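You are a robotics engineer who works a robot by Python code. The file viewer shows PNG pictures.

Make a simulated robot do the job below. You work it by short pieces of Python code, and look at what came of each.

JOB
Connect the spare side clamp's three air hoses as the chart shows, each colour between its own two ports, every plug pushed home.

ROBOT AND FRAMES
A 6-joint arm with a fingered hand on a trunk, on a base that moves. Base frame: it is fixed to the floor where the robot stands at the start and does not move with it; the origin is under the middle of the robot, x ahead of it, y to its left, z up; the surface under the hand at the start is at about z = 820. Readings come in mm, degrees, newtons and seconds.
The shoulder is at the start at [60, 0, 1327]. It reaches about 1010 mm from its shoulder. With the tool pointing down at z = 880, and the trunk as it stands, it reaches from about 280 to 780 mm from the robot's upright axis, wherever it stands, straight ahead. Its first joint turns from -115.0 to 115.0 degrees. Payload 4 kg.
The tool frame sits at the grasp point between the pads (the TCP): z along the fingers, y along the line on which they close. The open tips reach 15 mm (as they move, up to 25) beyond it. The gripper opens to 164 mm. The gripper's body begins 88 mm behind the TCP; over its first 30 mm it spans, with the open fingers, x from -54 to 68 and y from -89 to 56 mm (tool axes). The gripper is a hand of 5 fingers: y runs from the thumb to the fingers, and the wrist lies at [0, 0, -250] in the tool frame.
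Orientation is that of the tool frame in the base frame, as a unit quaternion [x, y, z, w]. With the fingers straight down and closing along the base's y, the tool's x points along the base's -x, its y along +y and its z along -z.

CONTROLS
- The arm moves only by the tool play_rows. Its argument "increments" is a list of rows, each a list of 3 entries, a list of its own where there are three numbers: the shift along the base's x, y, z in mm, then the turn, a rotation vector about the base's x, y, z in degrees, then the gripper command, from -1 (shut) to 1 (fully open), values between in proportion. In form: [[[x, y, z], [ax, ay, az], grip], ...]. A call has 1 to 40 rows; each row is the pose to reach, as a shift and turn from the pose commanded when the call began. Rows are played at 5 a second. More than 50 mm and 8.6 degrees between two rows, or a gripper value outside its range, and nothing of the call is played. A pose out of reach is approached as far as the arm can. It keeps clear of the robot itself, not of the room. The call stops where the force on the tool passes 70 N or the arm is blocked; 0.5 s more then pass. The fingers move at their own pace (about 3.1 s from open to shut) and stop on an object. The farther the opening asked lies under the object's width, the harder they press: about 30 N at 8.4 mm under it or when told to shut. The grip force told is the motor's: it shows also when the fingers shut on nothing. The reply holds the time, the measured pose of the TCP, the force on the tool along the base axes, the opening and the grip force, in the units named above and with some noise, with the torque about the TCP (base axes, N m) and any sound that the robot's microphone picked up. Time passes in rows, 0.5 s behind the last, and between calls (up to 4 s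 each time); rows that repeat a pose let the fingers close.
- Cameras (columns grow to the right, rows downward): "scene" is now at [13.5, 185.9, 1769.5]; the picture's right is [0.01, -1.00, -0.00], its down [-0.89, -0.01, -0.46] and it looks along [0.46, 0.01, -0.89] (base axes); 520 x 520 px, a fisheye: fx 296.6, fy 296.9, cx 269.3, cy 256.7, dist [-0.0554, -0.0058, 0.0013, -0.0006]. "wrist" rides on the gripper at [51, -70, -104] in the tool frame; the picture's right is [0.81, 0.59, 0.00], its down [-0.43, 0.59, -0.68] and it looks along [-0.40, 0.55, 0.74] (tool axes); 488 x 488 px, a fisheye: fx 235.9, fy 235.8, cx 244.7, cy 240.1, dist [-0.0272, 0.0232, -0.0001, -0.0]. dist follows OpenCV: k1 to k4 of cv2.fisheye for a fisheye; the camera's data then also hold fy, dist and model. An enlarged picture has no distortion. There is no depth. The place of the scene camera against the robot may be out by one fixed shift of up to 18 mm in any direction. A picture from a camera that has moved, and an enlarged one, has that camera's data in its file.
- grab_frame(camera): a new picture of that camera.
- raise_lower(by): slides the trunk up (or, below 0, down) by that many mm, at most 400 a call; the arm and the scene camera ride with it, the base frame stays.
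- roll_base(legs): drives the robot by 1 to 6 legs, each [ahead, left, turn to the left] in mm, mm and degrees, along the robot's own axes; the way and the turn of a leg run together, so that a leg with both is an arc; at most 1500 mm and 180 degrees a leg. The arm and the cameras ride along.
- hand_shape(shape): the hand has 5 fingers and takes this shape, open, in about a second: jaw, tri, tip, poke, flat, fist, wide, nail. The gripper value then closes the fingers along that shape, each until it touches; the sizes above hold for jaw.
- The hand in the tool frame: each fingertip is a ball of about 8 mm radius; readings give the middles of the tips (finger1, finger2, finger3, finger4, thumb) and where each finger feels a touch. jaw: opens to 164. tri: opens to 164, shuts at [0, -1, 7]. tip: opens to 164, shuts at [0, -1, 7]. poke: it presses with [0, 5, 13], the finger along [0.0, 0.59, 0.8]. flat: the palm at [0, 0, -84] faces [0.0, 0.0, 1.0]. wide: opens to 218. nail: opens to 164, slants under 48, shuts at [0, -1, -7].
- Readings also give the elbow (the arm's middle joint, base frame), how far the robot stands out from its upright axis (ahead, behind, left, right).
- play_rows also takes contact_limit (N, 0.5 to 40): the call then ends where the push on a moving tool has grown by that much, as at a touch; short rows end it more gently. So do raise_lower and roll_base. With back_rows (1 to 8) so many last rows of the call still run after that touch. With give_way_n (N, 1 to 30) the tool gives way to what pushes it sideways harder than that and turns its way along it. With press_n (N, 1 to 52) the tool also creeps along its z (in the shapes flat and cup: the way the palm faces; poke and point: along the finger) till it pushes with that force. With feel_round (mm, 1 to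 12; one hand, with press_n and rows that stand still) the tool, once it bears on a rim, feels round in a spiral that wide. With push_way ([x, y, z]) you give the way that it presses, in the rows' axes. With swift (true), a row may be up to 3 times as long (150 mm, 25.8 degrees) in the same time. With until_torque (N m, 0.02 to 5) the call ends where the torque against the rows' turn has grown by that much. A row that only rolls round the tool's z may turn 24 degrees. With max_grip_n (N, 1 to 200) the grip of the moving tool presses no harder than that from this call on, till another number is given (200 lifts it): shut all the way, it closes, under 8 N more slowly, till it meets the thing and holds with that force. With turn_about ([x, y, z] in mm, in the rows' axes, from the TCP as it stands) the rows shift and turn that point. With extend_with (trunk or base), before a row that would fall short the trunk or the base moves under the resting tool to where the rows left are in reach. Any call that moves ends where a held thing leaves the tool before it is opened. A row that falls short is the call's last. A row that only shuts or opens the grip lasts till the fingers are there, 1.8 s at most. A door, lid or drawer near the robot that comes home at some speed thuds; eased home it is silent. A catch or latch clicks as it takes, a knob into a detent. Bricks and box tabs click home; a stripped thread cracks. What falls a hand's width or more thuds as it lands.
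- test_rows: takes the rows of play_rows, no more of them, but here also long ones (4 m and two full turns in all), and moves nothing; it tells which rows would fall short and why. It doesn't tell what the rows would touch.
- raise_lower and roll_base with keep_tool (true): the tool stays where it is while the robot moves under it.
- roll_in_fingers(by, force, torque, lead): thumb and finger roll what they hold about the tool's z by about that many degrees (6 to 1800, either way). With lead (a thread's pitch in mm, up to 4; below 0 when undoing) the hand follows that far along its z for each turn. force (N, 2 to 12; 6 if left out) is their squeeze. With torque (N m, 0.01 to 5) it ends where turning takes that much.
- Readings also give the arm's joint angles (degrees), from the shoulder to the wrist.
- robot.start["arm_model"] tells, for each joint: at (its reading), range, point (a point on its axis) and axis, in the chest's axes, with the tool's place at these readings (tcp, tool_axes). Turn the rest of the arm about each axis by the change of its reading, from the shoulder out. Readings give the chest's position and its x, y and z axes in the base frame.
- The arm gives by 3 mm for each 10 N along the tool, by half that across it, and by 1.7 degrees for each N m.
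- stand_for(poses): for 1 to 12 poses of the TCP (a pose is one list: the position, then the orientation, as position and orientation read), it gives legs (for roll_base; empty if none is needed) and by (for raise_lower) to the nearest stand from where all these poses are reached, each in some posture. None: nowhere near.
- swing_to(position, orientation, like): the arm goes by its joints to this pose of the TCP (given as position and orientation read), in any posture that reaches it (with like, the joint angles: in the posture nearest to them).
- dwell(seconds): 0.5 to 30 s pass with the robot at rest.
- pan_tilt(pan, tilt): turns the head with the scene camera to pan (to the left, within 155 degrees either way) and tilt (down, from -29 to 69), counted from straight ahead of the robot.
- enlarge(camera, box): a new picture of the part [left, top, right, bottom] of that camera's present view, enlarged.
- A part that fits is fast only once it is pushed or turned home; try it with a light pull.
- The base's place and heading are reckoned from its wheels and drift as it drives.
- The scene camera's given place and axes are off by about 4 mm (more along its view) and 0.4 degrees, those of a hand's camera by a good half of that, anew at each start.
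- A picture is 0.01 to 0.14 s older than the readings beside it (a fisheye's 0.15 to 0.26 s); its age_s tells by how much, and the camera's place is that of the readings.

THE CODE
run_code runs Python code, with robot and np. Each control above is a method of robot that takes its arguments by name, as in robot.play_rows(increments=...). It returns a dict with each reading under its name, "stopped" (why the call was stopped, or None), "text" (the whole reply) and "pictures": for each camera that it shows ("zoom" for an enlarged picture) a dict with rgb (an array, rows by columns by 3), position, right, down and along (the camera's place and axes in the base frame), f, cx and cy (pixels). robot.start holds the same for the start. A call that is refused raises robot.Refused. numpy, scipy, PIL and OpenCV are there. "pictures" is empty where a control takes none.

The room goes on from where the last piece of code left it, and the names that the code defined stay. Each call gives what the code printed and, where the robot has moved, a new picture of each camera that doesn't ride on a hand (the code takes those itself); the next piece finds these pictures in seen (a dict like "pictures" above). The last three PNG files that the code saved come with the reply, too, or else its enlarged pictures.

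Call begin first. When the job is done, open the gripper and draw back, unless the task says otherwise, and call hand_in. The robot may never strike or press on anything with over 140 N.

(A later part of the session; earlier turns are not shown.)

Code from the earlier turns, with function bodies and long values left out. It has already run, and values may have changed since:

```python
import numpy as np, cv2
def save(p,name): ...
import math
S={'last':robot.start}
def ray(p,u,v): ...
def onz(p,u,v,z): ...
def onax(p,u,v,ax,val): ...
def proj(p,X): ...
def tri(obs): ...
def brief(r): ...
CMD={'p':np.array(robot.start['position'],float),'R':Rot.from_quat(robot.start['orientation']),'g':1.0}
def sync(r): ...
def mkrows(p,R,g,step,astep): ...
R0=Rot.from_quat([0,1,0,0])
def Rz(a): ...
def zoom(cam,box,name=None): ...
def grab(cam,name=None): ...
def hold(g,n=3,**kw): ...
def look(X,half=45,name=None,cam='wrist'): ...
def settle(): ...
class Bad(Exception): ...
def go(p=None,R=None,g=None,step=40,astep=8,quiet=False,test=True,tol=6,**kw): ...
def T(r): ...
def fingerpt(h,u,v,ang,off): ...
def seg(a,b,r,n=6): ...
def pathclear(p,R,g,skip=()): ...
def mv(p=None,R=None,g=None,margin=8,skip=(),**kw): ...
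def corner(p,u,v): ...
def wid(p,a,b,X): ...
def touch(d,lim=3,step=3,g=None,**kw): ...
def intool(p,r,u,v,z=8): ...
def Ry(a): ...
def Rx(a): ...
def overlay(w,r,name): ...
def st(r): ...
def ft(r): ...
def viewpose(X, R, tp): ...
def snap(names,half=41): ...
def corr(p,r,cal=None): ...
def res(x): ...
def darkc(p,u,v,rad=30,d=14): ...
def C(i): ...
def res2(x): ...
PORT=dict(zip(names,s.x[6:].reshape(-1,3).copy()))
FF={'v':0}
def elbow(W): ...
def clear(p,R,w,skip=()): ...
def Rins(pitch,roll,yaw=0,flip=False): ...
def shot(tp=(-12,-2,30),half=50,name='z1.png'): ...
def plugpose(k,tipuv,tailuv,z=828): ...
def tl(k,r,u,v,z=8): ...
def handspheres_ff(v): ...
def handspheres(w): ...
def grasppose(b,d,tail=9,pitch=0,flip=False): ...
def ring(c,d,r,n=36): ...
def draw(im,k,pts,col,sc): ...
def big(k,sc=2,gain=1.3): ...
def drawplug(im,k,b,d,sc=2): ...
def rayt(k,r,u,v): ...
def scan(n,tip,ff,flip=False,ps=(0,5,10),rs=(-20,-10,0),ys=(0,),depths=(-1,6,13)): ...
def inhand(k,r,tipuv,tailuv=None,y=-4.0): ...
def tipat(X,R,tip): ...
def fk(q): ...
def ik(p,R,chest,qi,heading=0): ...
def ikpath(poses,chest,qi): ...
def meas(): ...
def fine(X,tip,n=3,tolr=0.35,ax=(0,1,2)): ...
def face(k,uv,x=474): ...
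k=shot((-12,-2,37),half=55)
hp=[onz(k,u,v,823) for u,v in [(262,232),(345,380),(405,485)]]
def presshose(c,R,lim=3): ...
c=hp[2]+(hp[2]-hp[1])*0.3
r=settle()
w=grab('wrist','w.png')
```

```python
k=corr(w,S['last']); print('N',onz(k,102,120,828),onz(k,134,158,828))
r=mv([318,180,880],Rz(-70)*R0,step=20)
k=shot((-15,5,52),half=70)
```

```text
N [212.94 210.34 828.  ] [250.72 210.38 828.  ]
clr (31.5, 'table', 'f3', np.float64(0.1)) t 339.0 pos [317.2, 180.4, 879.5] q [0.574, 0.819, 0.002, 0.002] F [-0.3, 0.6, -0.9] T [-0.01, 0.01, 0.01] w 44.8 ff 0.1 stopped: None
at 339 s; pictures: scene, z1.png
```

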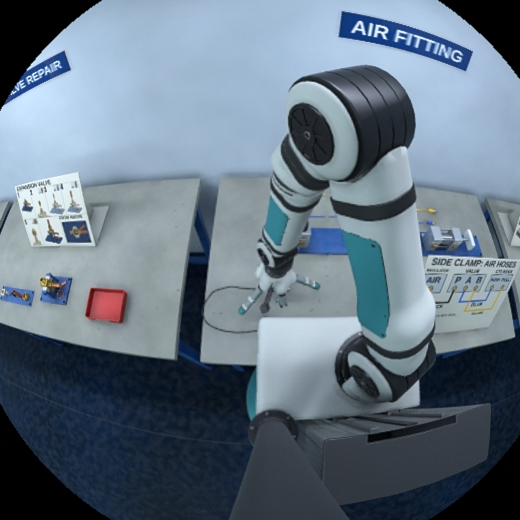

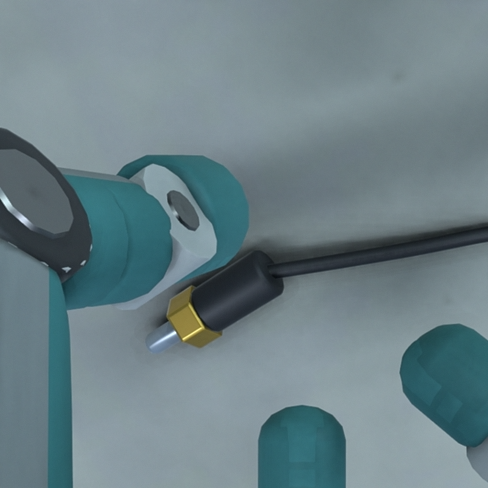

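```python
def pregrasp(b,d,tail=9.5,flip=False,h=10,margin=2):
    pg,Rg=grasppose(b,d,tail=tail,flip=flip); FF['v']=0
    mv([pg[0],pg[1],max(CMD['p'][2],pg[2]+h+10)],Rg,g=-0.45,step=20,margin=margin); mv(pg+[0,0,h],Rg,step=12,margin=margin,skip=('table',))
    return shot((12 if flip else -12,-2,8+h))
def pick(b,d,tail=9.5,flip=False,force=18,press=4.5):
    pg,Rg=grasppose(b,d,tail=tail,flip=flip)
    go(pg+[0,0,4],Rg,g=-0.66,step=10,quiet=True); hold(-0.66,2,max_grip_n=6)
    r=touch([0,0,-8],lim=3,step=0.7)
    r=hold(-0.68,4,press_n=press); sync(r); CMD['R']=Rg
    r=hold(-1,8,max_grip_n=8); st(r)
    r=hold(-1,3,max_grip_n=force); FF['v']=force
    r=go(CMD['p']+[0,0,15],step=4,quiet=True)
    k=shot((12 if flip else -12,-2,8)); st(S['last']); return k
b,d=plugpose(k,(153,343),(272,270))
k=pregrasp(b,d)
```

```text
tip [342.45 132.73 828.  ] tail [328.31 172.07 828.  ] len 41.8 dir -70.2
clr (43.7, 'table', 'f2', np.float64(0.5)) t 340.3 pos [334.6, 165.0, 877.6] q [0.574, 0.819, 0.002, 0.002] F [-0.6, 0.4, 0.1] T [0.03, 0.01, -0.02] w 44.8 ff 0.0 stopped: None
clr (73.9, 'plate', 'f3', np.float64(1.0)) t 341.3 pos [335.0, 164.3, 843.8] q [0.574, 0.819, 0.0, 0.002] F [-0.1, 0.1, -0.3] T [-0.02, -0.02, -0.02] w 44.8 ff 0.1 stopped: None
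at 342 s; pictures: scene, z1.png
```

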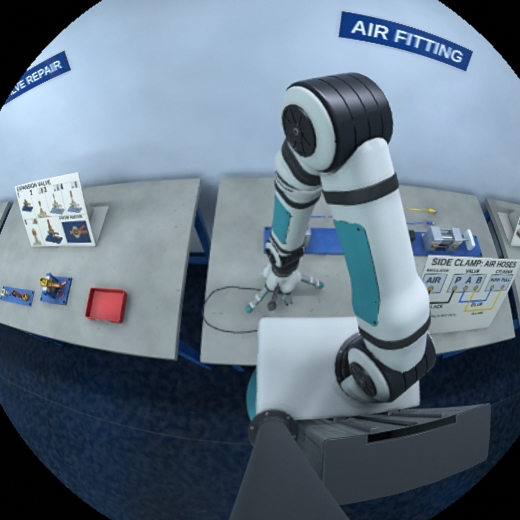

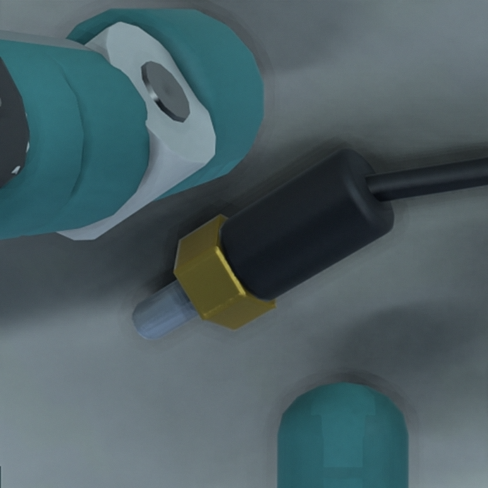

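```python
b,d=plugpose(k,(145,323),(371,187))
k=pick(b,d)
```

```text
tip [343.04 131.55 828.  ] tail [328.69 170.61 828.  ] len 41.6 dir -69.8
t 345.6 pos [335.6, 162.4, 834.8] q [0.574, 0.819, 0.002, 0.002] F [0.2, 0.0, 1.8] T [0.03, -0.05, -0.01] w 28.4 ff 0.1 stopped: stopped in row 10: the force on the tool changed by as much as was asked; the commanded pose now lies on the row's line, as far along as the tool got
time: 348.7 | position: [334.5, 162.2, 835.8] | orientation: [0.574, 0.819, 0.0, 0.002] | force: [0.2, 0.7, 3.0] | mean force: [-0.06, 0.16, 2.73] | torque: [-0.03, 0.08, -0.03] | gripper_width: 11.9 | finger_force: 8.2 | shape: tri | fingertips: [[93.7, -30.0, 3.8], [8.1, 12.2, 5.9], [-6.5, 11.4, 6.4], [-95.9, -32.1, 2.1], [0.4, -13.4, 6.1]] | touch: [-, [7.6, 5.5, 6.3], [-7.3, 5.1, 6.2], -, [-0.1, -9.1, 8.5]] | 
time: 351.2 | position: [335.4, 164.7, 850.7] | orientation: [0.574, 0.819, 0.001, 0.003] | force: [-0.3, -0.1, -0.1] | mean force: [-0.04, -0.1, -0.45] | torque: [0.03, 0.01, -0.03] | gripper_width: 12.4 | finger_force: 18.1 | shape: tri | fingertips: [[89.1, -28.8, 4.8], [8.1, 11.2, 6.8], [-6.9, 9.9, 6.0], [-89.3, -29.9, 4.2], [-0.7, -12.3, 6.0]] | touch: [-, [6.6, 6.3, 6.6], [-5.5, 5.4, 6.9], -, [0.5, -7.9, 7.2]] |
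at 351 s; pictures: scene, z1.png
```

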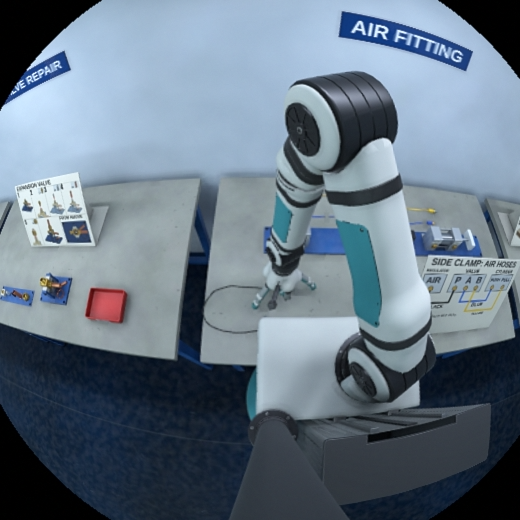

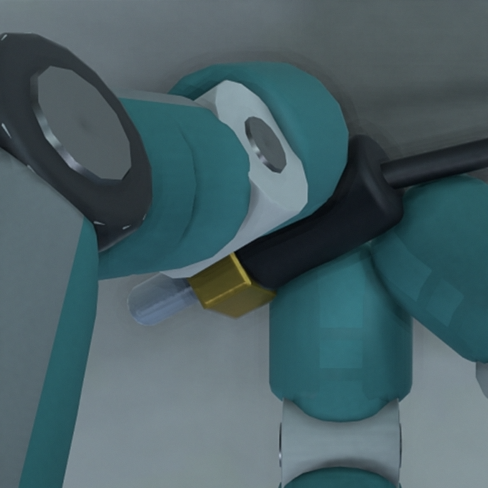

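```python
tip=inhand(k,S['last'],(138,312),(385,176),y=-3.7)
r=mv([350,150,885],Rz(-50)*R0,step=12)
r=mv([362,84,882],R0,step=12,astep=6,margin=5)
r=mv([405,82,882],step=10,margin=4)
r=robot.raise_lower(by=1190-S['last']['chest position'][2],keep_tool=True); sync(r)
Ri=Rins(5,-20,-4)
r=mv(tipat(PORT['AIR']+[-35,-10,0],Ri,tip),Ri,step=10,astep=2.5,margin=3)
r=mv(tipat(PORT['AIR']+[-6,-8,0],Ri,tip),Ri,step=8,margin=2)
k=shot((-20,0,6),half=50); st(S['last']); print(proj(k,PORT['AIR']))
```

```text
tip [-33.7   -3.7    6.67] tail [ 8.92 -3.7   5.31] L 42.6 pitch 1.8
clr (19.0, 'table', 'f2', np.float64(0.17)) t 352.5 pos [348.0, 149.7, 885.6] q [0.424, 0.906, 0.001, 0.002] F [0.2, -0.2, 0.0] T [0.01, 0.01, 0.01] w 12.4 ff 17.8 stopped: None
clr (30.7, 'reg', 'f4', np.float64(1.0)) t 354.6 pos [361.6, 85.1, 881.3] q [0.002, 1.0, 0.002, -0.002] F [0.3, 0.9, -0.2] T [-0.01, -0.03, -0.05] w 12.5 ff 18.0 stopped: None
clr (10.8, 'reg', 'f4', np.float64(1.0)) t 355.9 pos [405.1, 83.4, 882.4] q [0.004, 1.0, 0.002, -0.002] F [-0.6, 0.7, 0.8] T [-0.01, 0.04, -0.02] w 12.5 ff 17.8 stopped: None
clr (7.8, 'reg', 'f4', np.float64(1.0)) t 359.5 pos [405.1, 93.8, 872.8] q [0.041, 0.983, 0.173, 0.051] F [-0.6, 0.2, -0.4] T [-0.01, 0.02, 0.0] w 12.3 ff 18.2 stopped: None
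clr (5.8, 'reg', 'f4', np.float64(1.0)) t 360.7 pos [434.1, 93.5, 873.3] q [0.041, 0.983, 0.173, 0.051] F [-0.5, 0.0, -0.5] T [-0.01, 0.06, 0.03] w 12.3 ff 18.1 stopped: None
time: 361.2 | position: [434.3, 93.4, 873.2] | orientation: [0.041, 0.983, 0.173, 0.051] | force: [0.2, -0.2, -0.7] | mean force: [0.04, 0.01, 0.01] | torque: [0.04, -0.01, 0.02] | gripper_width: 12.3 | finger_force: 18.0 | shape: tri | fingertips: [[89.1, -28.8, 4.8], [5.6, 10.6, 5.3], [-5.9, 10.2, 6.0], [-89.3, -29.9, 4.2], [0.2, -12.0, 6.5]] | touch: [-, [4.2, 7.1, 7.0], [-4.4, 6.0, 6.1], -, [-0.6, -8.4, 6.9]] | 
[201.24 298.76]
at 361 s; pictures: scene, z1.png
```

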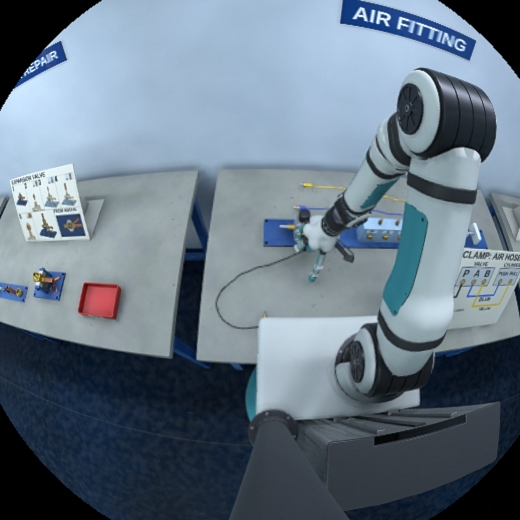

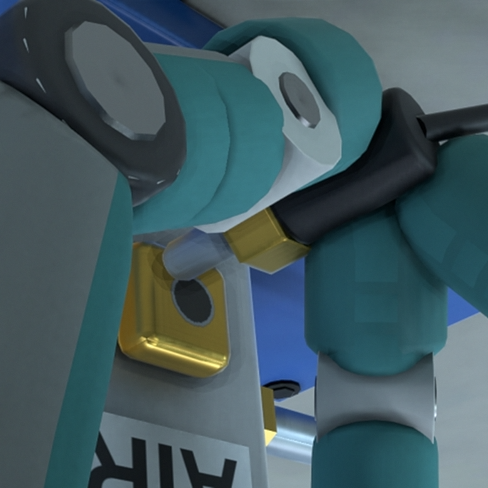

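```python
r=S['last']; tip=inhand(k,r,(174,263),(424,127),y=-3.7)
c=darkc(k,193,300); h=face(k,c); print(c,h-PORT['AIR'])
h=(h+PORT['AIR'])/2; h[0]=474
fine(h+[-3,0,0],tip,n=2); st(S['last'])
r=touch([7,0,0],lim=3,step=0.7)
k=shot((-32,0,6),half=41); st(S['last']); t,R=T(S['last']); print('tip',t+R.apply(tip)-h,proj(k,h),proj(k,t+R.apply(tip)))
```

```text
tip [-34.35  -3.7    7.24] tail [ 8.94 -3.7   5.49] L 43.3 pitch 2.3
(np.float64(192.22066549912435), np.float64(299.6042031523643), 1142) [ 0.5  -1.43  0.39]
tip at [-0.56  1.17  0.67] F [0.2, -0.4, -1.0]
time: 364.0 | position: [435.8, 103.5, 875.1] | orientation: [0.042, 0.983, 0.172, 0.05] | force: [0.2, -0.4, -1.0] | mean force: [-0.21, -0.84, -0.07] | torque: [0.01, 0.01, -0.04] | gripper_width: 12.3 | finger_force: 18.3 | shape: tri | fingertips: [[89.1, -28.8, 4.8], [5.6, 10.6, 5.3], [-5.9, 10.2, 6.0], [-91.1, -30.8, 5.6], [0.2, -12.0, 6.5]] | touch: [-, [3.8, 7.2, 6.7], [-5.3, 5.9, 6.0], [-89.9, -24.0, 7.9], [-0.1, -7.7, 7.5]] | 
t 366.0 pos [439.4, 104.0, 872.9] q [0.042, 0.983, 0.172, 0.05] F [-1.1, -0.2, 0.4] T [0.01, 0.04, -0.11] w 12.3 ff 18.5 stopped: stopped in row 8: the force on the tool changed by as much as was asked; the commanded pose now lies on the row's line, as far along as the tool got
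time: 366.5 | position: [439.4, 104.0, 872.9] | orientation: [0.042, 0.983, 0.172, 0.05] | force: [-1.3, -0.4, -0.3] | mean force: [-1.18, -0.39, -0.33] | torque: [0.0, 0.01, -0.14] | gripper_width: 12.3 | finger_force: 17.7 | shape: tri | fingertips: [[89.1, -28.8, 4.8], [5.6, 10.6, 5.3], [-5.9, 10.2, 6.0], [-90.4, -31.3, 5.4], [0.2, -12.0, 6.5]] | touch: [-, [5.2, 7.0, 5.9], [-5.1, 6.5, 6.1], [-90.9, -24.7, 7.5], [0.6, -8.6, 7.4]] | 
tip [ 0.04  1.67 -1.53] [231.93 223.99] [241.86 216.92]
at 366 s; pictures: scene, z1.png
```

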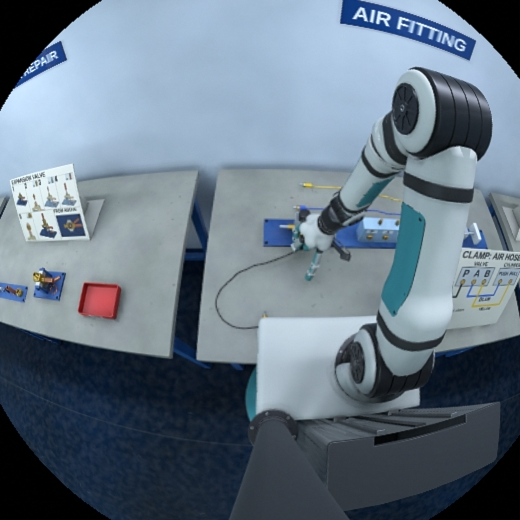

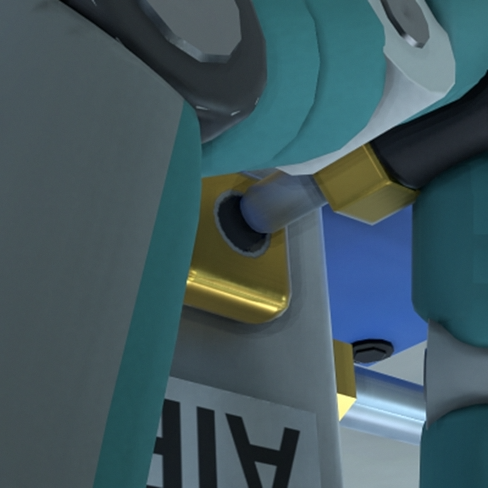

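```python
def tw(r,tip): t,R=T(r); return t+R.apply(tip)
goal=tw(S['last'],tip)+[0,-1.9,2.0]
def nudge(d):
    d=np.array(d,float); r=robot.play_rows(increments=[[list(map(float,d)),[0,0,0],float(CMD['g'])]]*3); S['last']=r
    if r['stopped']: print(r['text']); sync(r); raise Bad('stop')
    CMD['p']=CMD['p']+d; return r
def Fm(r): return np.array(r.get('mean force',r['force']))
for i in range(5):
    e=goal-tw(S['last'],tip); f=Fm(S['last'])
    dx=np.clip((f[0]+2.5)*0.4,-0.5,1.0)
    r=nudge([dx,np.clip(e[1]*0.8,-1.2,1.2),np.clip(e[2]*0.8,-1.2,1.2)]); print(tw(r,tip)-goal,Fm(r),r['torque'],r['gripper_width'])
    if tw(r,tip)[0]-goal[0]>2: break
k=shot((-32,0,6),half=41); st(S['last'])
```

```text
[-0.48 -0.04 -0.52] [-2.01  0.37 -1.06] [0.0, 0.03, -0.04] 12.3
[-0.29  0.56  0.45] [-2.99 -0.1  -0.6 ] [0.0, 0.05, 0.0] 12.3
[-0.29  0.56  0.45] [-3.13  0.7  -0.57] [0.03, 0.04, -0.02] 12.3
[-0.17 -0.48 -0.91] [-0.14 -0.18  0.14] [0.01, 0.01, -0.04] 12.2
[ 1.23 -0.58  0.29] [-0.13  0.07 -0.2 ] [0.0, -0.04, 0.02] 12.2
time: 370.9 | position: [440.5, 101.4, 875.1] | orientation: [0.04, 0.983, 0.172, 0.051] | force: [0.6, 0.6, 0.3] | mean force: [-0.14, -0.11, -0.11] | torque: [-0.02, 0.02, -0.03] | gripper_width: 12.2 | finger_force: 17.9 | shape: tri | fingertips: [[89.1, -28.8, 4.8], [5.3, 11.7, 4.5], [-6.2, 10.5, 5.5], [-90.5, -30.0, 4.8], [0.2, -12.0, 6.5]] | touch: [-, [3.8, 6.6, 7.4], [-4.9, 6.5, 5.6], -, [0.3, -8.0, 6.4]] |
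at 371 s; pictures: scene, z1.png
```

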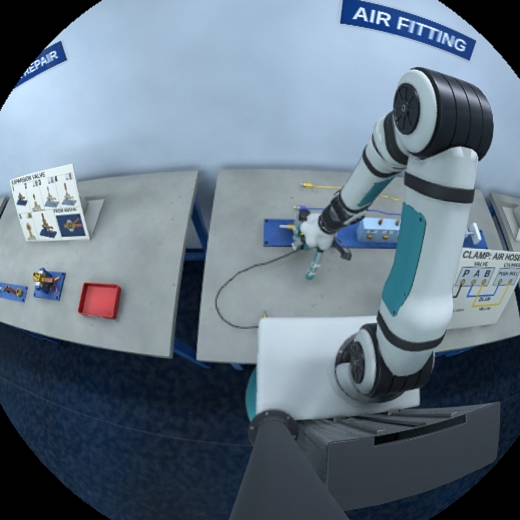

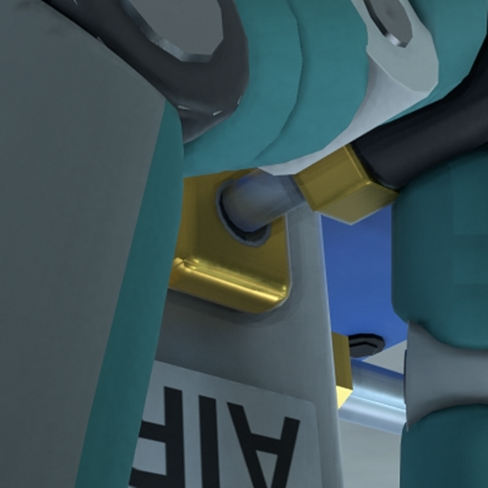

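```python
def feed(tip,n=10,step=1.3,fmax=12,xface=474,f0=(0,0,0),gain=0.2):
    for i in range(n):
        f=Fm(S['last'])-np.array(f0)
        lat=np.clip(np.sign(f)*np.maximum(np.abs(f)-0.7,0)*gain,-0.8,0.8)
        r=nudge([step,lat[1],lat[2]]); X=tw(r,tip); heard=[l for l in r['text'].split('\n') if l.startswith('heard')]
        print('depth %.1f y %.1f z %.1f'%(X[0]-xface,X[1],X[2]),Fm(r),r['torque'],'w',r['gripper_width'],'ff',r['finger_force'],[j+1 for j,q in enumerate(r.get('touch',[])) if q is not None and not isinstance(q,str)],heard)
        if heard or -(Fm(r)[0]-f0[0])>fmax: break
    return r
print(S['last']['touch'])
r=feed(tip,n=10)
k=shot((-25,0,6),half=50); st(S['last'])
```

```text
[None, [3.8, 6.6, 7.4], [-4.9, 6.5, 5.6], None, [0.3, -8.0, 6.4]]
depth 1.6 y 97.0 z 870.1 [-1.08  0.26  0.6 ] [-0.01, 0.0, 0.04] w 12.2 ff 17.9 [2, 3, 5] []
depth 2.1 y 96.9 z 870.3 [-2.32  0.06 -0.12] [-0.01, -0.02, 0.03] w 12.2 ff 18.1 [2, 3, 5] []
depth 3.1 y 98.6 z 870.0 [-4.13  0.17 -0.48] [0.01, 0.01, 0.01] w 12.2 ff 17.5 [2, 3, 5] []
depth 3.4 y 96.8 z 870.6 [-6.13 -0.2   0.05] [-0.04, 0.06, -0.04] w 12.2 ff 18.0 [2, 3, 5] []
depth 3.8 y 96.8 z 869.7 [-7.99  0.12  0.12] [-0.01, 0.02, -0.03] w 12.2 ff 18.1 [2, 3, 5] []
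depth 4.9 y 96.4 z 869.0 [-9.81  0.91 -0.3 ] [0.02, 0.03, -0.02] w 12.2 ff 17.9 [2, 3, 5] []
depth 5.6 y 97.8 z 870.2 [-11.26  -0.57  -0.6 ] [-0.02, 0.08, -0.04] w 12.2 ff 17.7 [2, 3, 5] []
depth 5.1 y 96.9 z 868.1 [-11.97  -0.74   0.43] [0.0, 0.06, -0.04] w 12.2 ff 17.8 [2, 3, 5] []
depth 5.3 y 97.0 z 868.4 [-13.1    0.08  -0.43] [-0.01, 0.1, -0.03] w 12.2 ff 18.2 [2, 3, 5] []
time: 377.8 | position: [444.7, 101.4, 873.8] | orientation: [0.041, 0.983, 0.172, 0.047] | force: [-13.3, -1.1, -0.8] | mean force: [-13.51, -0.26, -0.42] | torque: [0.02, 0.08, -0.02] | gripper_width: 12.2 | finger_force: 18.3 | shape: tri | fingertips: [[89.1, -28.8, 4.8], [6.5, 9.9, 5.0], [-5.5, 10.1, 4.2], [-90.5, -30.0, 4.8], [0.5, -12.6, 5.7]] | touch: [-, [5.6, 6.3, 6.9], [-3.7, 6.0, 5.8], -, [-0.2, -7.5, 7.7]] |
at 378 s; pictures: scene, z1.png
```

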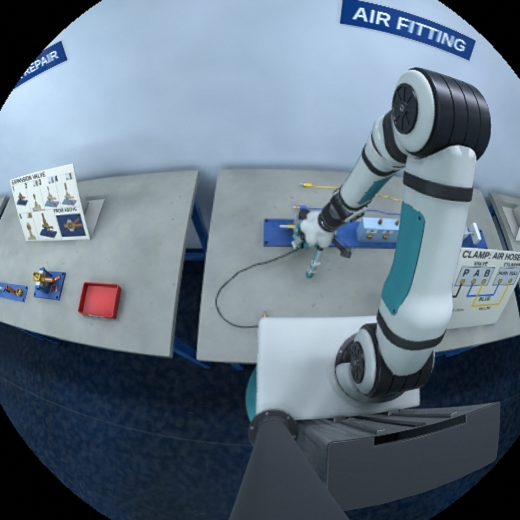

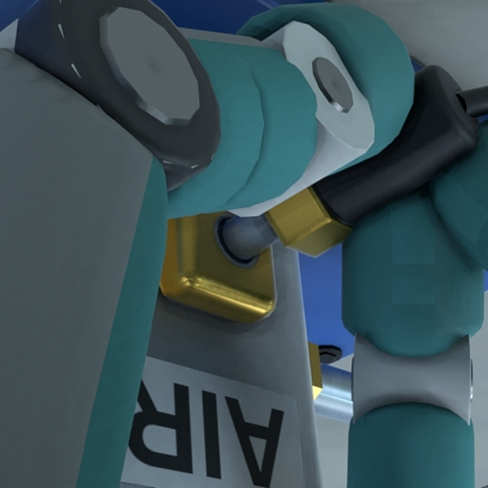

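```python
r=S['last']; t,R=T(r)
b=t+R.apply(inhand(k,r,(461,104),y=-3.7)); hh=face(k,(238,239)); print('tail',b,'hole',hh); d=hh-b; L=np.linalg.norm(d); d/=L; print('outside length',L,'dir',d)
im=big(k,2,1.5); drawplug(im,k,b,d); draw(im,k,ring(hh,np.array([1.,0,0]),3.5),(0,255,0),2); save(im,'z1.png')
```

```text
tip [10.97 -3.7   5.06]
tail [434.11 100.69 866.93] hole [474.    99.2  869.07]
outside length 39.96976772664456 dir [ 1.   -0.04  0.05]
at 378 s; pictures: z1.png
```

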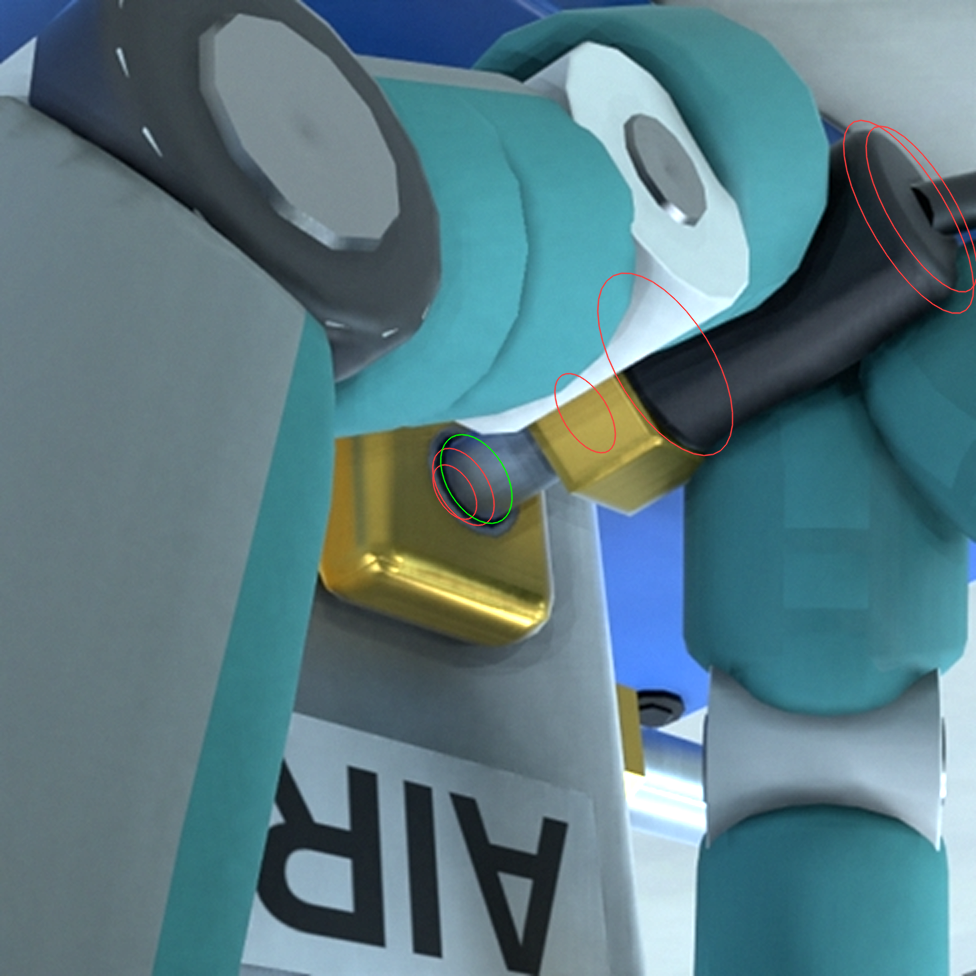

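```python
r=nudge([-4,0,0]); print(Fm(r))
r=hold(-1,3,max_grip_n=30); ft(r)
tip=np.array([-32.3,-3.7,7.0])
def turn(Rn,tip,dx=0,astep=1.0):
    X=CMD['p']+CMD['R'].apply(tip)+[dx,0,0]; p=X-Rn.apply(tip); rows=mkrows(p,Rn,CMD['g'],3,astep); rows+=[rows[-1]]*2
    r=robot.play_rows(increments=rows); S['last']=r
    if r['stopped']: print(r['text']); sync(r); raise Bad('stop')
    CMD['p']=p; CMD['R']=Rn; print('turn',tw(r,tip),Fm(r),r['torque'],r['gripper_width'],[l for l in r['text'].split('\n') if l.startswith('heard')]); return r
print(tw(S['last'],tip))
r=turn(Rins(2,-20,-2),tip)
r=feed(tip,n=6,step=1.3,fmax=14)
k=shot((-22,0,6),half=50); st(S['last'])
```

```text
[-8.27 -0.19  0.63]
w 12.6 ff 30.0 [[89.1, -28.8, 4.8], [4.5, 9.7, 5.5], [-5.7, 9.6, 5.1], [-90.5, -30.0, 4.8], [0.9, -11.9, 4.6]] F [-8.4, -1.0, 1.0]
[477.28  96.57 869.16]
turn [476.65  95.81 870.01] [-5.82 -0.52  1.03] [0.0, 0.06, -0.1] 12.6 []
depth 2.9 y 96.4 z 869.9 [-8.22 -1.16  1.43] [0.0, 0.03, -0.12] w 12.6 ff 28.4 [2, 3, 4, 5] []
depth 4.4 y 95.8 z 870.3 [-9.33 -0.68  1.58] [0.02, 0.04, -0.04] w 12.6 ff 28.2 [2, 3, 4, 5] []
depth 5.3 y 96.9 z 871.2 [-9.89 -0.88  1.98] [0.02, 0.06, -0.06] w 12.6 ff 28.1 [2, 3, 4, 5] []
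depth 5.4 y 96.9 z 871.2 [-9.55 -0.48  2.03] [0.0, 0.08, 0.02] w 12.6 ff 27.9 [2, 3, 4, 5] []
depth 6.1 y 97.9 z 871.7 [-13.03  -2.29   2.22] [-0.01, 0.1, -0.02] w 12.2 ff 28.4 [2, 3, 4, 5] []
depth 6.2 y 98.0 z 871.9 [-13.97  -2.7    2.01] [-0.05, 0.07, 0.0] w 12.1 ff 28.8 [2, 3, 4, 5] []
time: 386.7 | position: [447.8, 100.5, 878.9] | orientation: [0.019, 0.984, 0.175, 0.016] | force: [-13.7, -3.4, 2.6] | mean force: [-14.16, -2.96, 2.17] | torque: [0.0, 0.06, -0.04] | gripper_width: 12.1 | finger_force: 28.2 | shape: tri | fingertips: [[89.9, -28.9, 4.3], [6.7, 9.7, 5.6], [-5.5, 8.8, 5.4], [-90.5, -30.1, 3.8], [0.6, -10.9, 4.5]] | touch: [-, [3.7, 6.4, 8.2], [-4.1, 5.3, 6.4], [-85.8, -23.7, 3.5], [-0.5, -6.8, 7.0]] |
at 387 s; pictures: scene, z1.png
```

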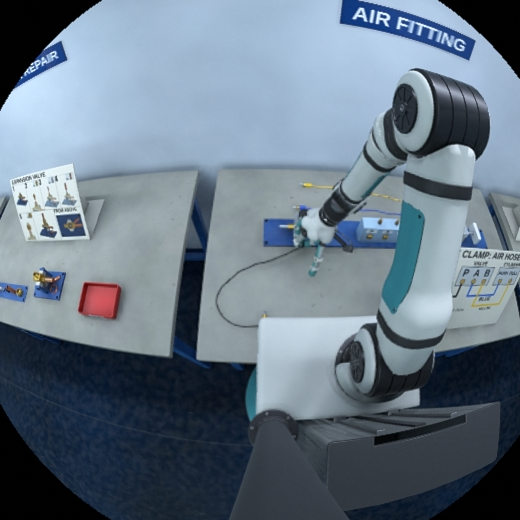

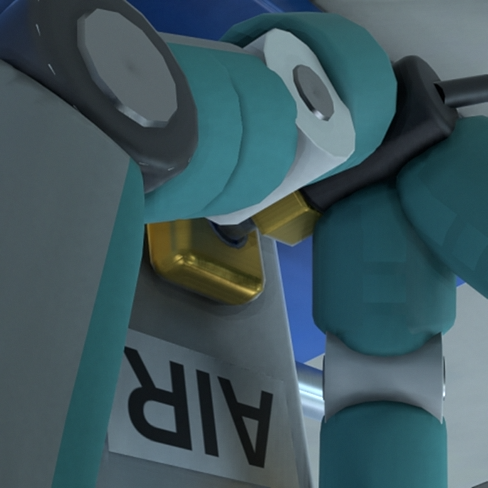

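```python
def pose_in_port(k,r,tailuv,holeuv,y=-3.7,name='z1.png'):
    t,R=T(r); b=t+R.apply(inhand(k,r,tailuv,y=y)); hh=face(k,holeuv); d=hh-b; L=np.linalg.norm(d); d/=L
    print('tail',b,'hole',hh,'depth',round(42.5-L,1),'yaw',round(math.degrees(d[1]),1),'noseup',round(math.degrees(d[2]),1))
    im=big(k,2,1.5); drawplug(im,k,b,d); draw(im,k,ring(hh,np.array([1.,0,0]),3.5),(0,255,0),2); save(im,name); return b,hh
print(proj(k,PORT['AIR']))
b,hh=pose_in_port(k,S['last'],(438,93),(230,222))
r=nudge([-3,0.5,-2.5]); print(tw(r,tip),Fm(r))
r=nudge([-1,0.5,-1.5]); print(tw(r,tip),Fm(r))
k=shot((-22,0,6),half=50,name='z2.png'); st(S['last'])
```

```text
[228.38 217.32]
tip [10.42 -3.7  11.56]
tail [437.72 101.45 866.52] hole [474.    99.43 869.28] depth 6.1 yaw -3.2 noseup 4.3
[480.15  97.88 871.46] [-10.81  -3.09   5.02]
[480.66  97.58 870.36] [-10.9   -3.65   8.26]
time: 388.6 | position: [448.2, 100.1, 877.1] | orientation: [0.018, 0.984, 0.175, 0.019] | force: [-11.3, -4.1, 7.8] | mean force: [-11.18, -4.43, 8.13] | torque: [-0.03, 0.02, -0.03] | gripper_width: 12.1 | finger_force: 28.5 | shape: tri | fingertips: [[89.9, -28.9, 4.3], [6.3, 8.7, 5.0], [-5.3, 8.5, 5.3], [-91.9, -29.5, 4.1], [0.6, -10.9, 4.5]] | touch: [-, [3.7, 6.1, 8.0], [-4.2, 5.6, 5.3], [-84.4, -24.0, 2.2], [0.2, -7.1, 6.7]] |
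at 389 s; pictures: scene, z1.png, z2.png
```

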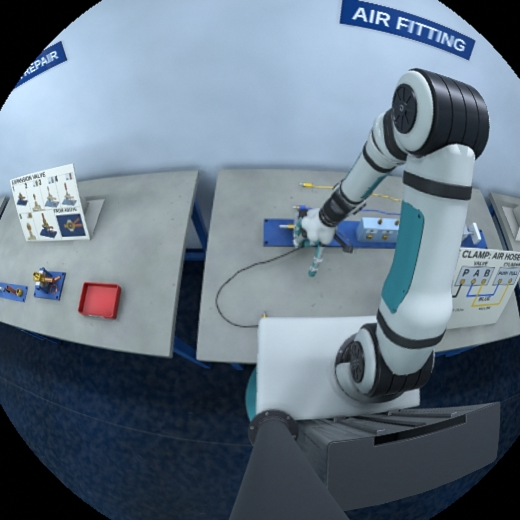

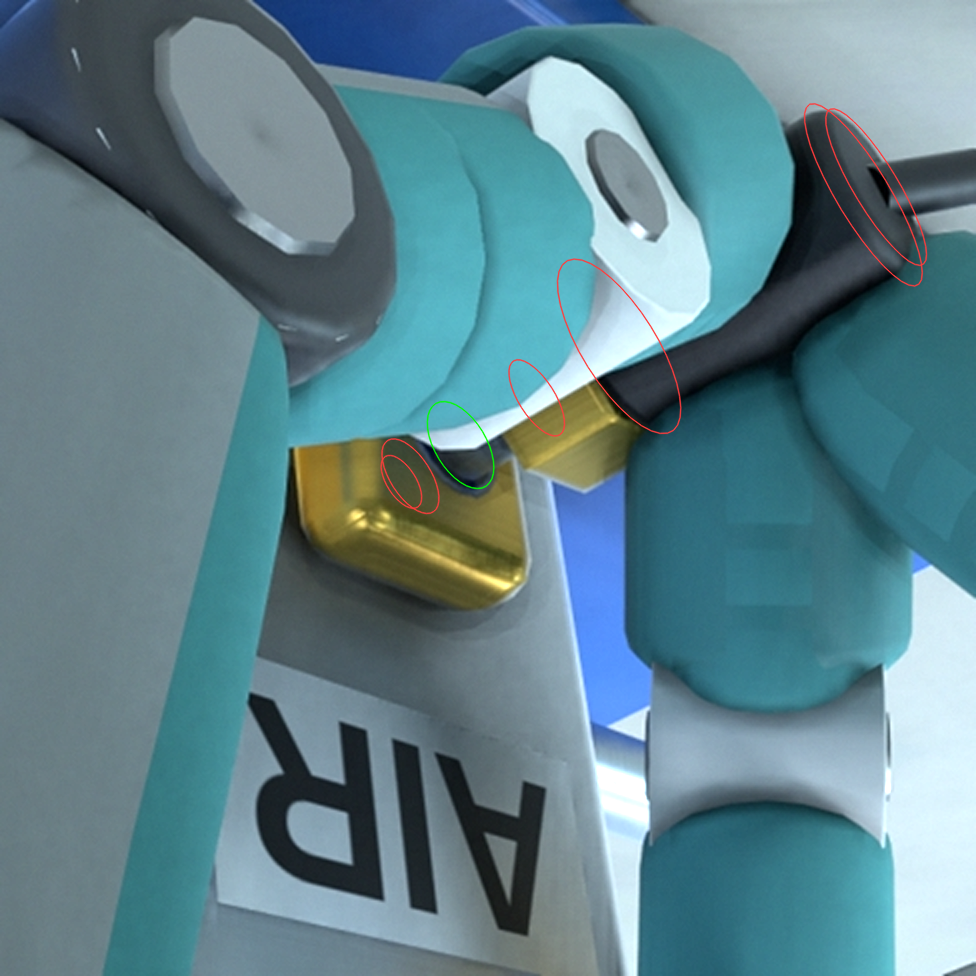

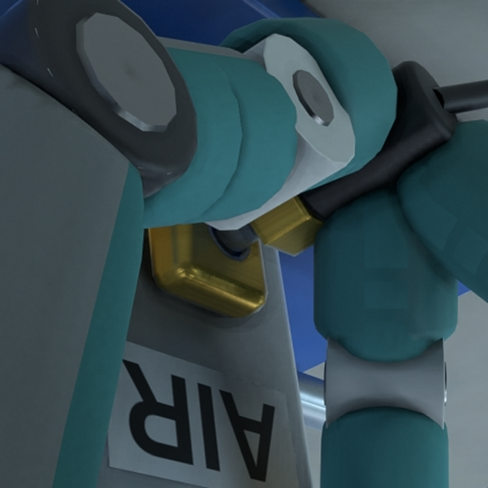

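```python
def null(n=4,fx=-2,tip=tip):
    for i in range(n):
        f=Fm(S['last'])-[fx,0,0]
        if np.abs(f).max()<1.0: break
        r=nudge(np.clip(f*np.array([0.35,0.25,0.3]),-3,3)); print('null',r['position'],Fm(r),r['torque'],r['gripper_width'])
null(fx=-3)
r=hold(-1,3,max_grip_n=10); print(Fm(r)); null(2,fx=-2)
r=hold(-0.7,6); FF['v']=0; st(r)
k=shot((-18,0,8),half=50); print(proj(k,PORT['AIR']))
```

```text
null [447.1, 98.7, 877.8] [-4.46 -0.69  2.7 ] [0.04, 0.01, 0.01] 12.1
null [447.1, 98.6, 877.8] [-3.11  0.01  3.13] [0.02, 0.01, 0.05] 12.1
null [447.1, 98.8, 878.3] [-2.95 -0.99  1.6 ] [0.04, 0.02, -0.01] 12.1
null [447.3, 98.6, 878.7] [-4.32  0.13  0.63] [0.02, 0.04, 0.01] 12.4
[-4.16 -0.17  1.9 ]
null [447.4, 98.0, 879.0] [-1.55 -0.92  1.68] [-0.04, 0.01, 0.0] 10.5
null [447.2, 98.5, 879.3] [-0.99 -0.83  0.14] [0.0, 0.03, 0.0] 11.8
time: 396.6 | position: [446.0, 98.9, 880.3] | orientation: [0.018, 0.984, 0.173, 0.02] | force: [-0.1, 0.1, -0.2] | mean force: [-0.43, -0.6, 0.27] | torque: [-0.01, 0.02, 0.02] | gripper_width: 24.7 | finger_force: 0.0 | shape: tri | fingertips: [[113.4, -37.5, -10.6], [11.5, 15.5, 7.1], [-11.6, 16.2, 5.7], [-111.2, -36.0, -9.0], [0.1, -20.8, 6.1]] | 
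[203.99 240.24]
at 397 s; pictures: scene, z1.png
```

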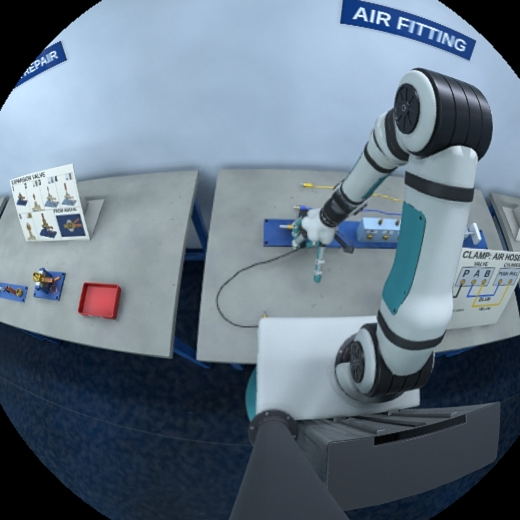

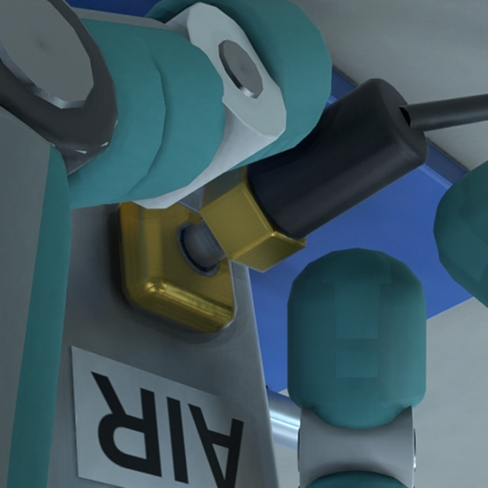

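```python
kA=k
r=go(CMD['p']+[-4,-12,30],g=-0.4,step=8)
r=mv([440,95,935],Rins(0,-10,0),step=10,astep=3,margin=3)
r=mv([440,105,975],R0,step=10,astep=3,margin=3)
r=mv([440,130,975],Rz(-110)*R0,margin=5)
r=mv([425,115,935],margin=5)
r=settle(); kB=corr(look(PORT['AIR']+[-18,0,0],half=41,name='z1.png'),r); print(proj(kB,PORT['AIR']))
```

```text
t 398.5 pos [443.2, 87.3, 909.8] q [0.018, 0.985, 0.173, 0.022] F [-0.3, -0.5, 0.4] T [0.0, 0.02, -0.02] w 49.2 ff 0.1 stopped: None
clr (13.1, 'reg', 'f3', np.float64(0.33)) t 399.6 pos [438.3, 94.4, 937.1] q [-0.001, 0.996, 0.088, 0.004] F [0.1, -0.2, -0.5] T [0.01, 0.02, 0.01] w 49.2 ff 0.0 stopped: None
clr (27.0, 'knob0', 'f3', np.float64(0.2)) t 401.1 pos [439.7, 104.4, 975.4] q [-0.001, 1.0, 0.001, 0.002] F [-0.6, -0.1, -0.7] T [-0.01, 0.01, 0.0] w 49.2 ff 0.1 stopped: None
clr (23.1, 'knob0', 'f3', np.float64(0.61)) t 404.2 pos [439.4, 130.2, 975.9] q [0.82, 0.573, -0.003, 0.004] F [0.6, -0.3, 0.2] T [0.03, 0.01, -0.01] w 49.2 ff 0.0 stopped: None
clr (19.9, 'knob1', 'f2', np.float64(1.0)) t 405.0 pos [423.7, 114.6, 936.3] q [0.819, 0.574, -0.004, 0.002] F [-0.7, 0.0, -0.8] T [0.01, 0.01, 0.0] w 49.2 ff 0.1 stopped: None
[329.61 313.27]
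at 406 s; pictures: scene, z1.png
```

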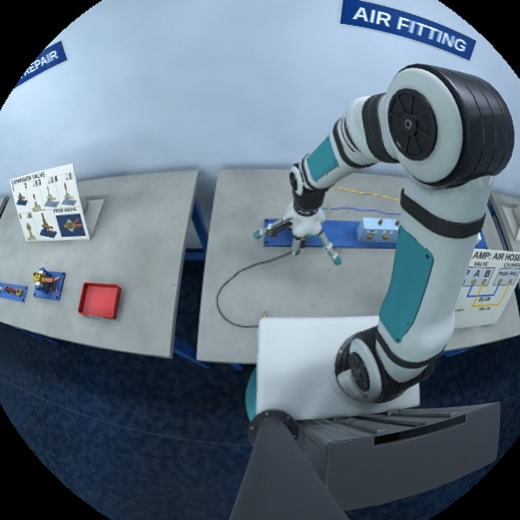

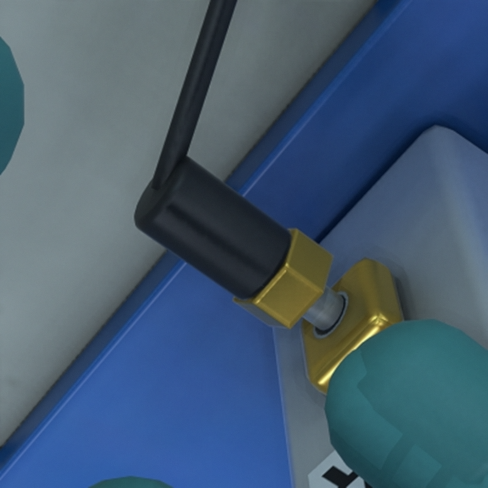

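```python
tl_,e=tri([(kA,402,117),(kB,160,190)]); hh,e2=tri([(kA,200,250),(kB,330,314)]); print(tl_,e,hh,e2); d=hh-tl_; L=np.linalg.norm(d); print(L,42.7-L,np.degrees(d/L))
im=big(kB,2,1.4); drawplug(im,kB,tl_,d/L); save(im,'z1.png')
```

```text
[438.41 100.24 866.54] [0.3, 0.3] [473.88  98.65 869.98] [0.64, 0.64]
35.671358316930736 7.028641683069267 [56.97 -2.55  5.53]
at 406 s; pictures: z1.png
```

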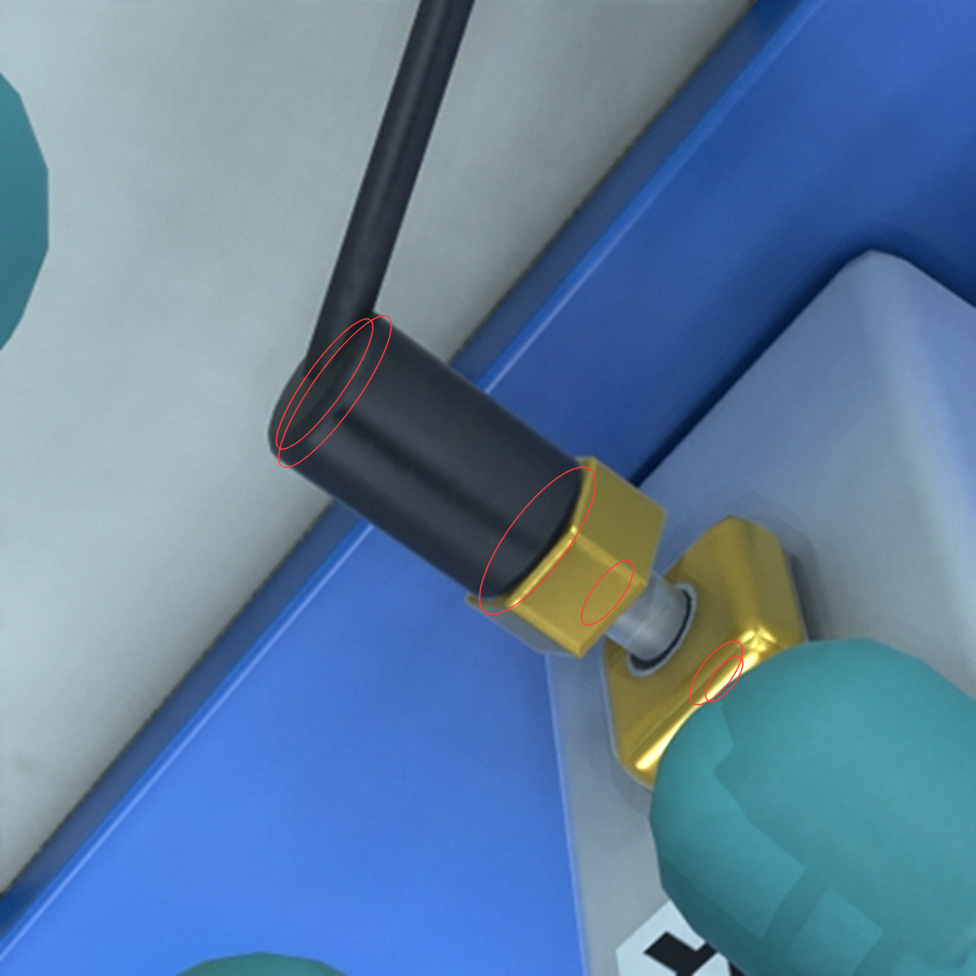

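```python
r=mv([430,150,1030],Rz(-90)*R0,margin=5)
ims=[];ims2=[]
for sh in ['poke','fist','flat']:
    r=robot.hand_shape(shape=sh); r=settle(); print(sh,r['fingertips'],r['gripper_width'])
    ims.append(grab('wrist')['rgb']); ims2.append(look(np.array(r['position'])+[0,0,40],half=60,cam='scene')['rgb'])
r=robot.hand_shape(shape='poke')
save(np.hstack(ims),'z1.png'); save(np.hstack(ims2),'z2.png')
```

```text
clr (25.4, 'knob1', 'f2', np.float64(0.08)) t 406.7 pos [429.1, 149.9, 1031.7] q [0.705, 0.709, 0.001, 0.004] F [0.2, -0.1, 0.2] T [0.01, 0.0, 0.01] w 49.2 ff 0.0 stopped: None
poke [[24.6, -9.9, -31.6], [15.9, 20.6, -31.1], [-15.7, 21.4, -31.2], [-25.7, -8.6, -32.5], [0.1, -0.1, 6.8]] 0.1
fist [[2.0, -18.5, -13.4], [5.4, -9.3, -12.7], [-4.0, -5.9, -11.8], [-6.6, -14.8, -13.0], [0.1, 14.7, -29.0]] 0.1
flat [[24.2, -3.7, 14.9], [14.0, 20.2, 15.3], [-11.6, 20.6, 13.9], [-25.8, -2.1, 15.6], [0.2, 25.8, -9.4]] 157.8
at 413 s; pictures: scene, z1.png, z2.png
```

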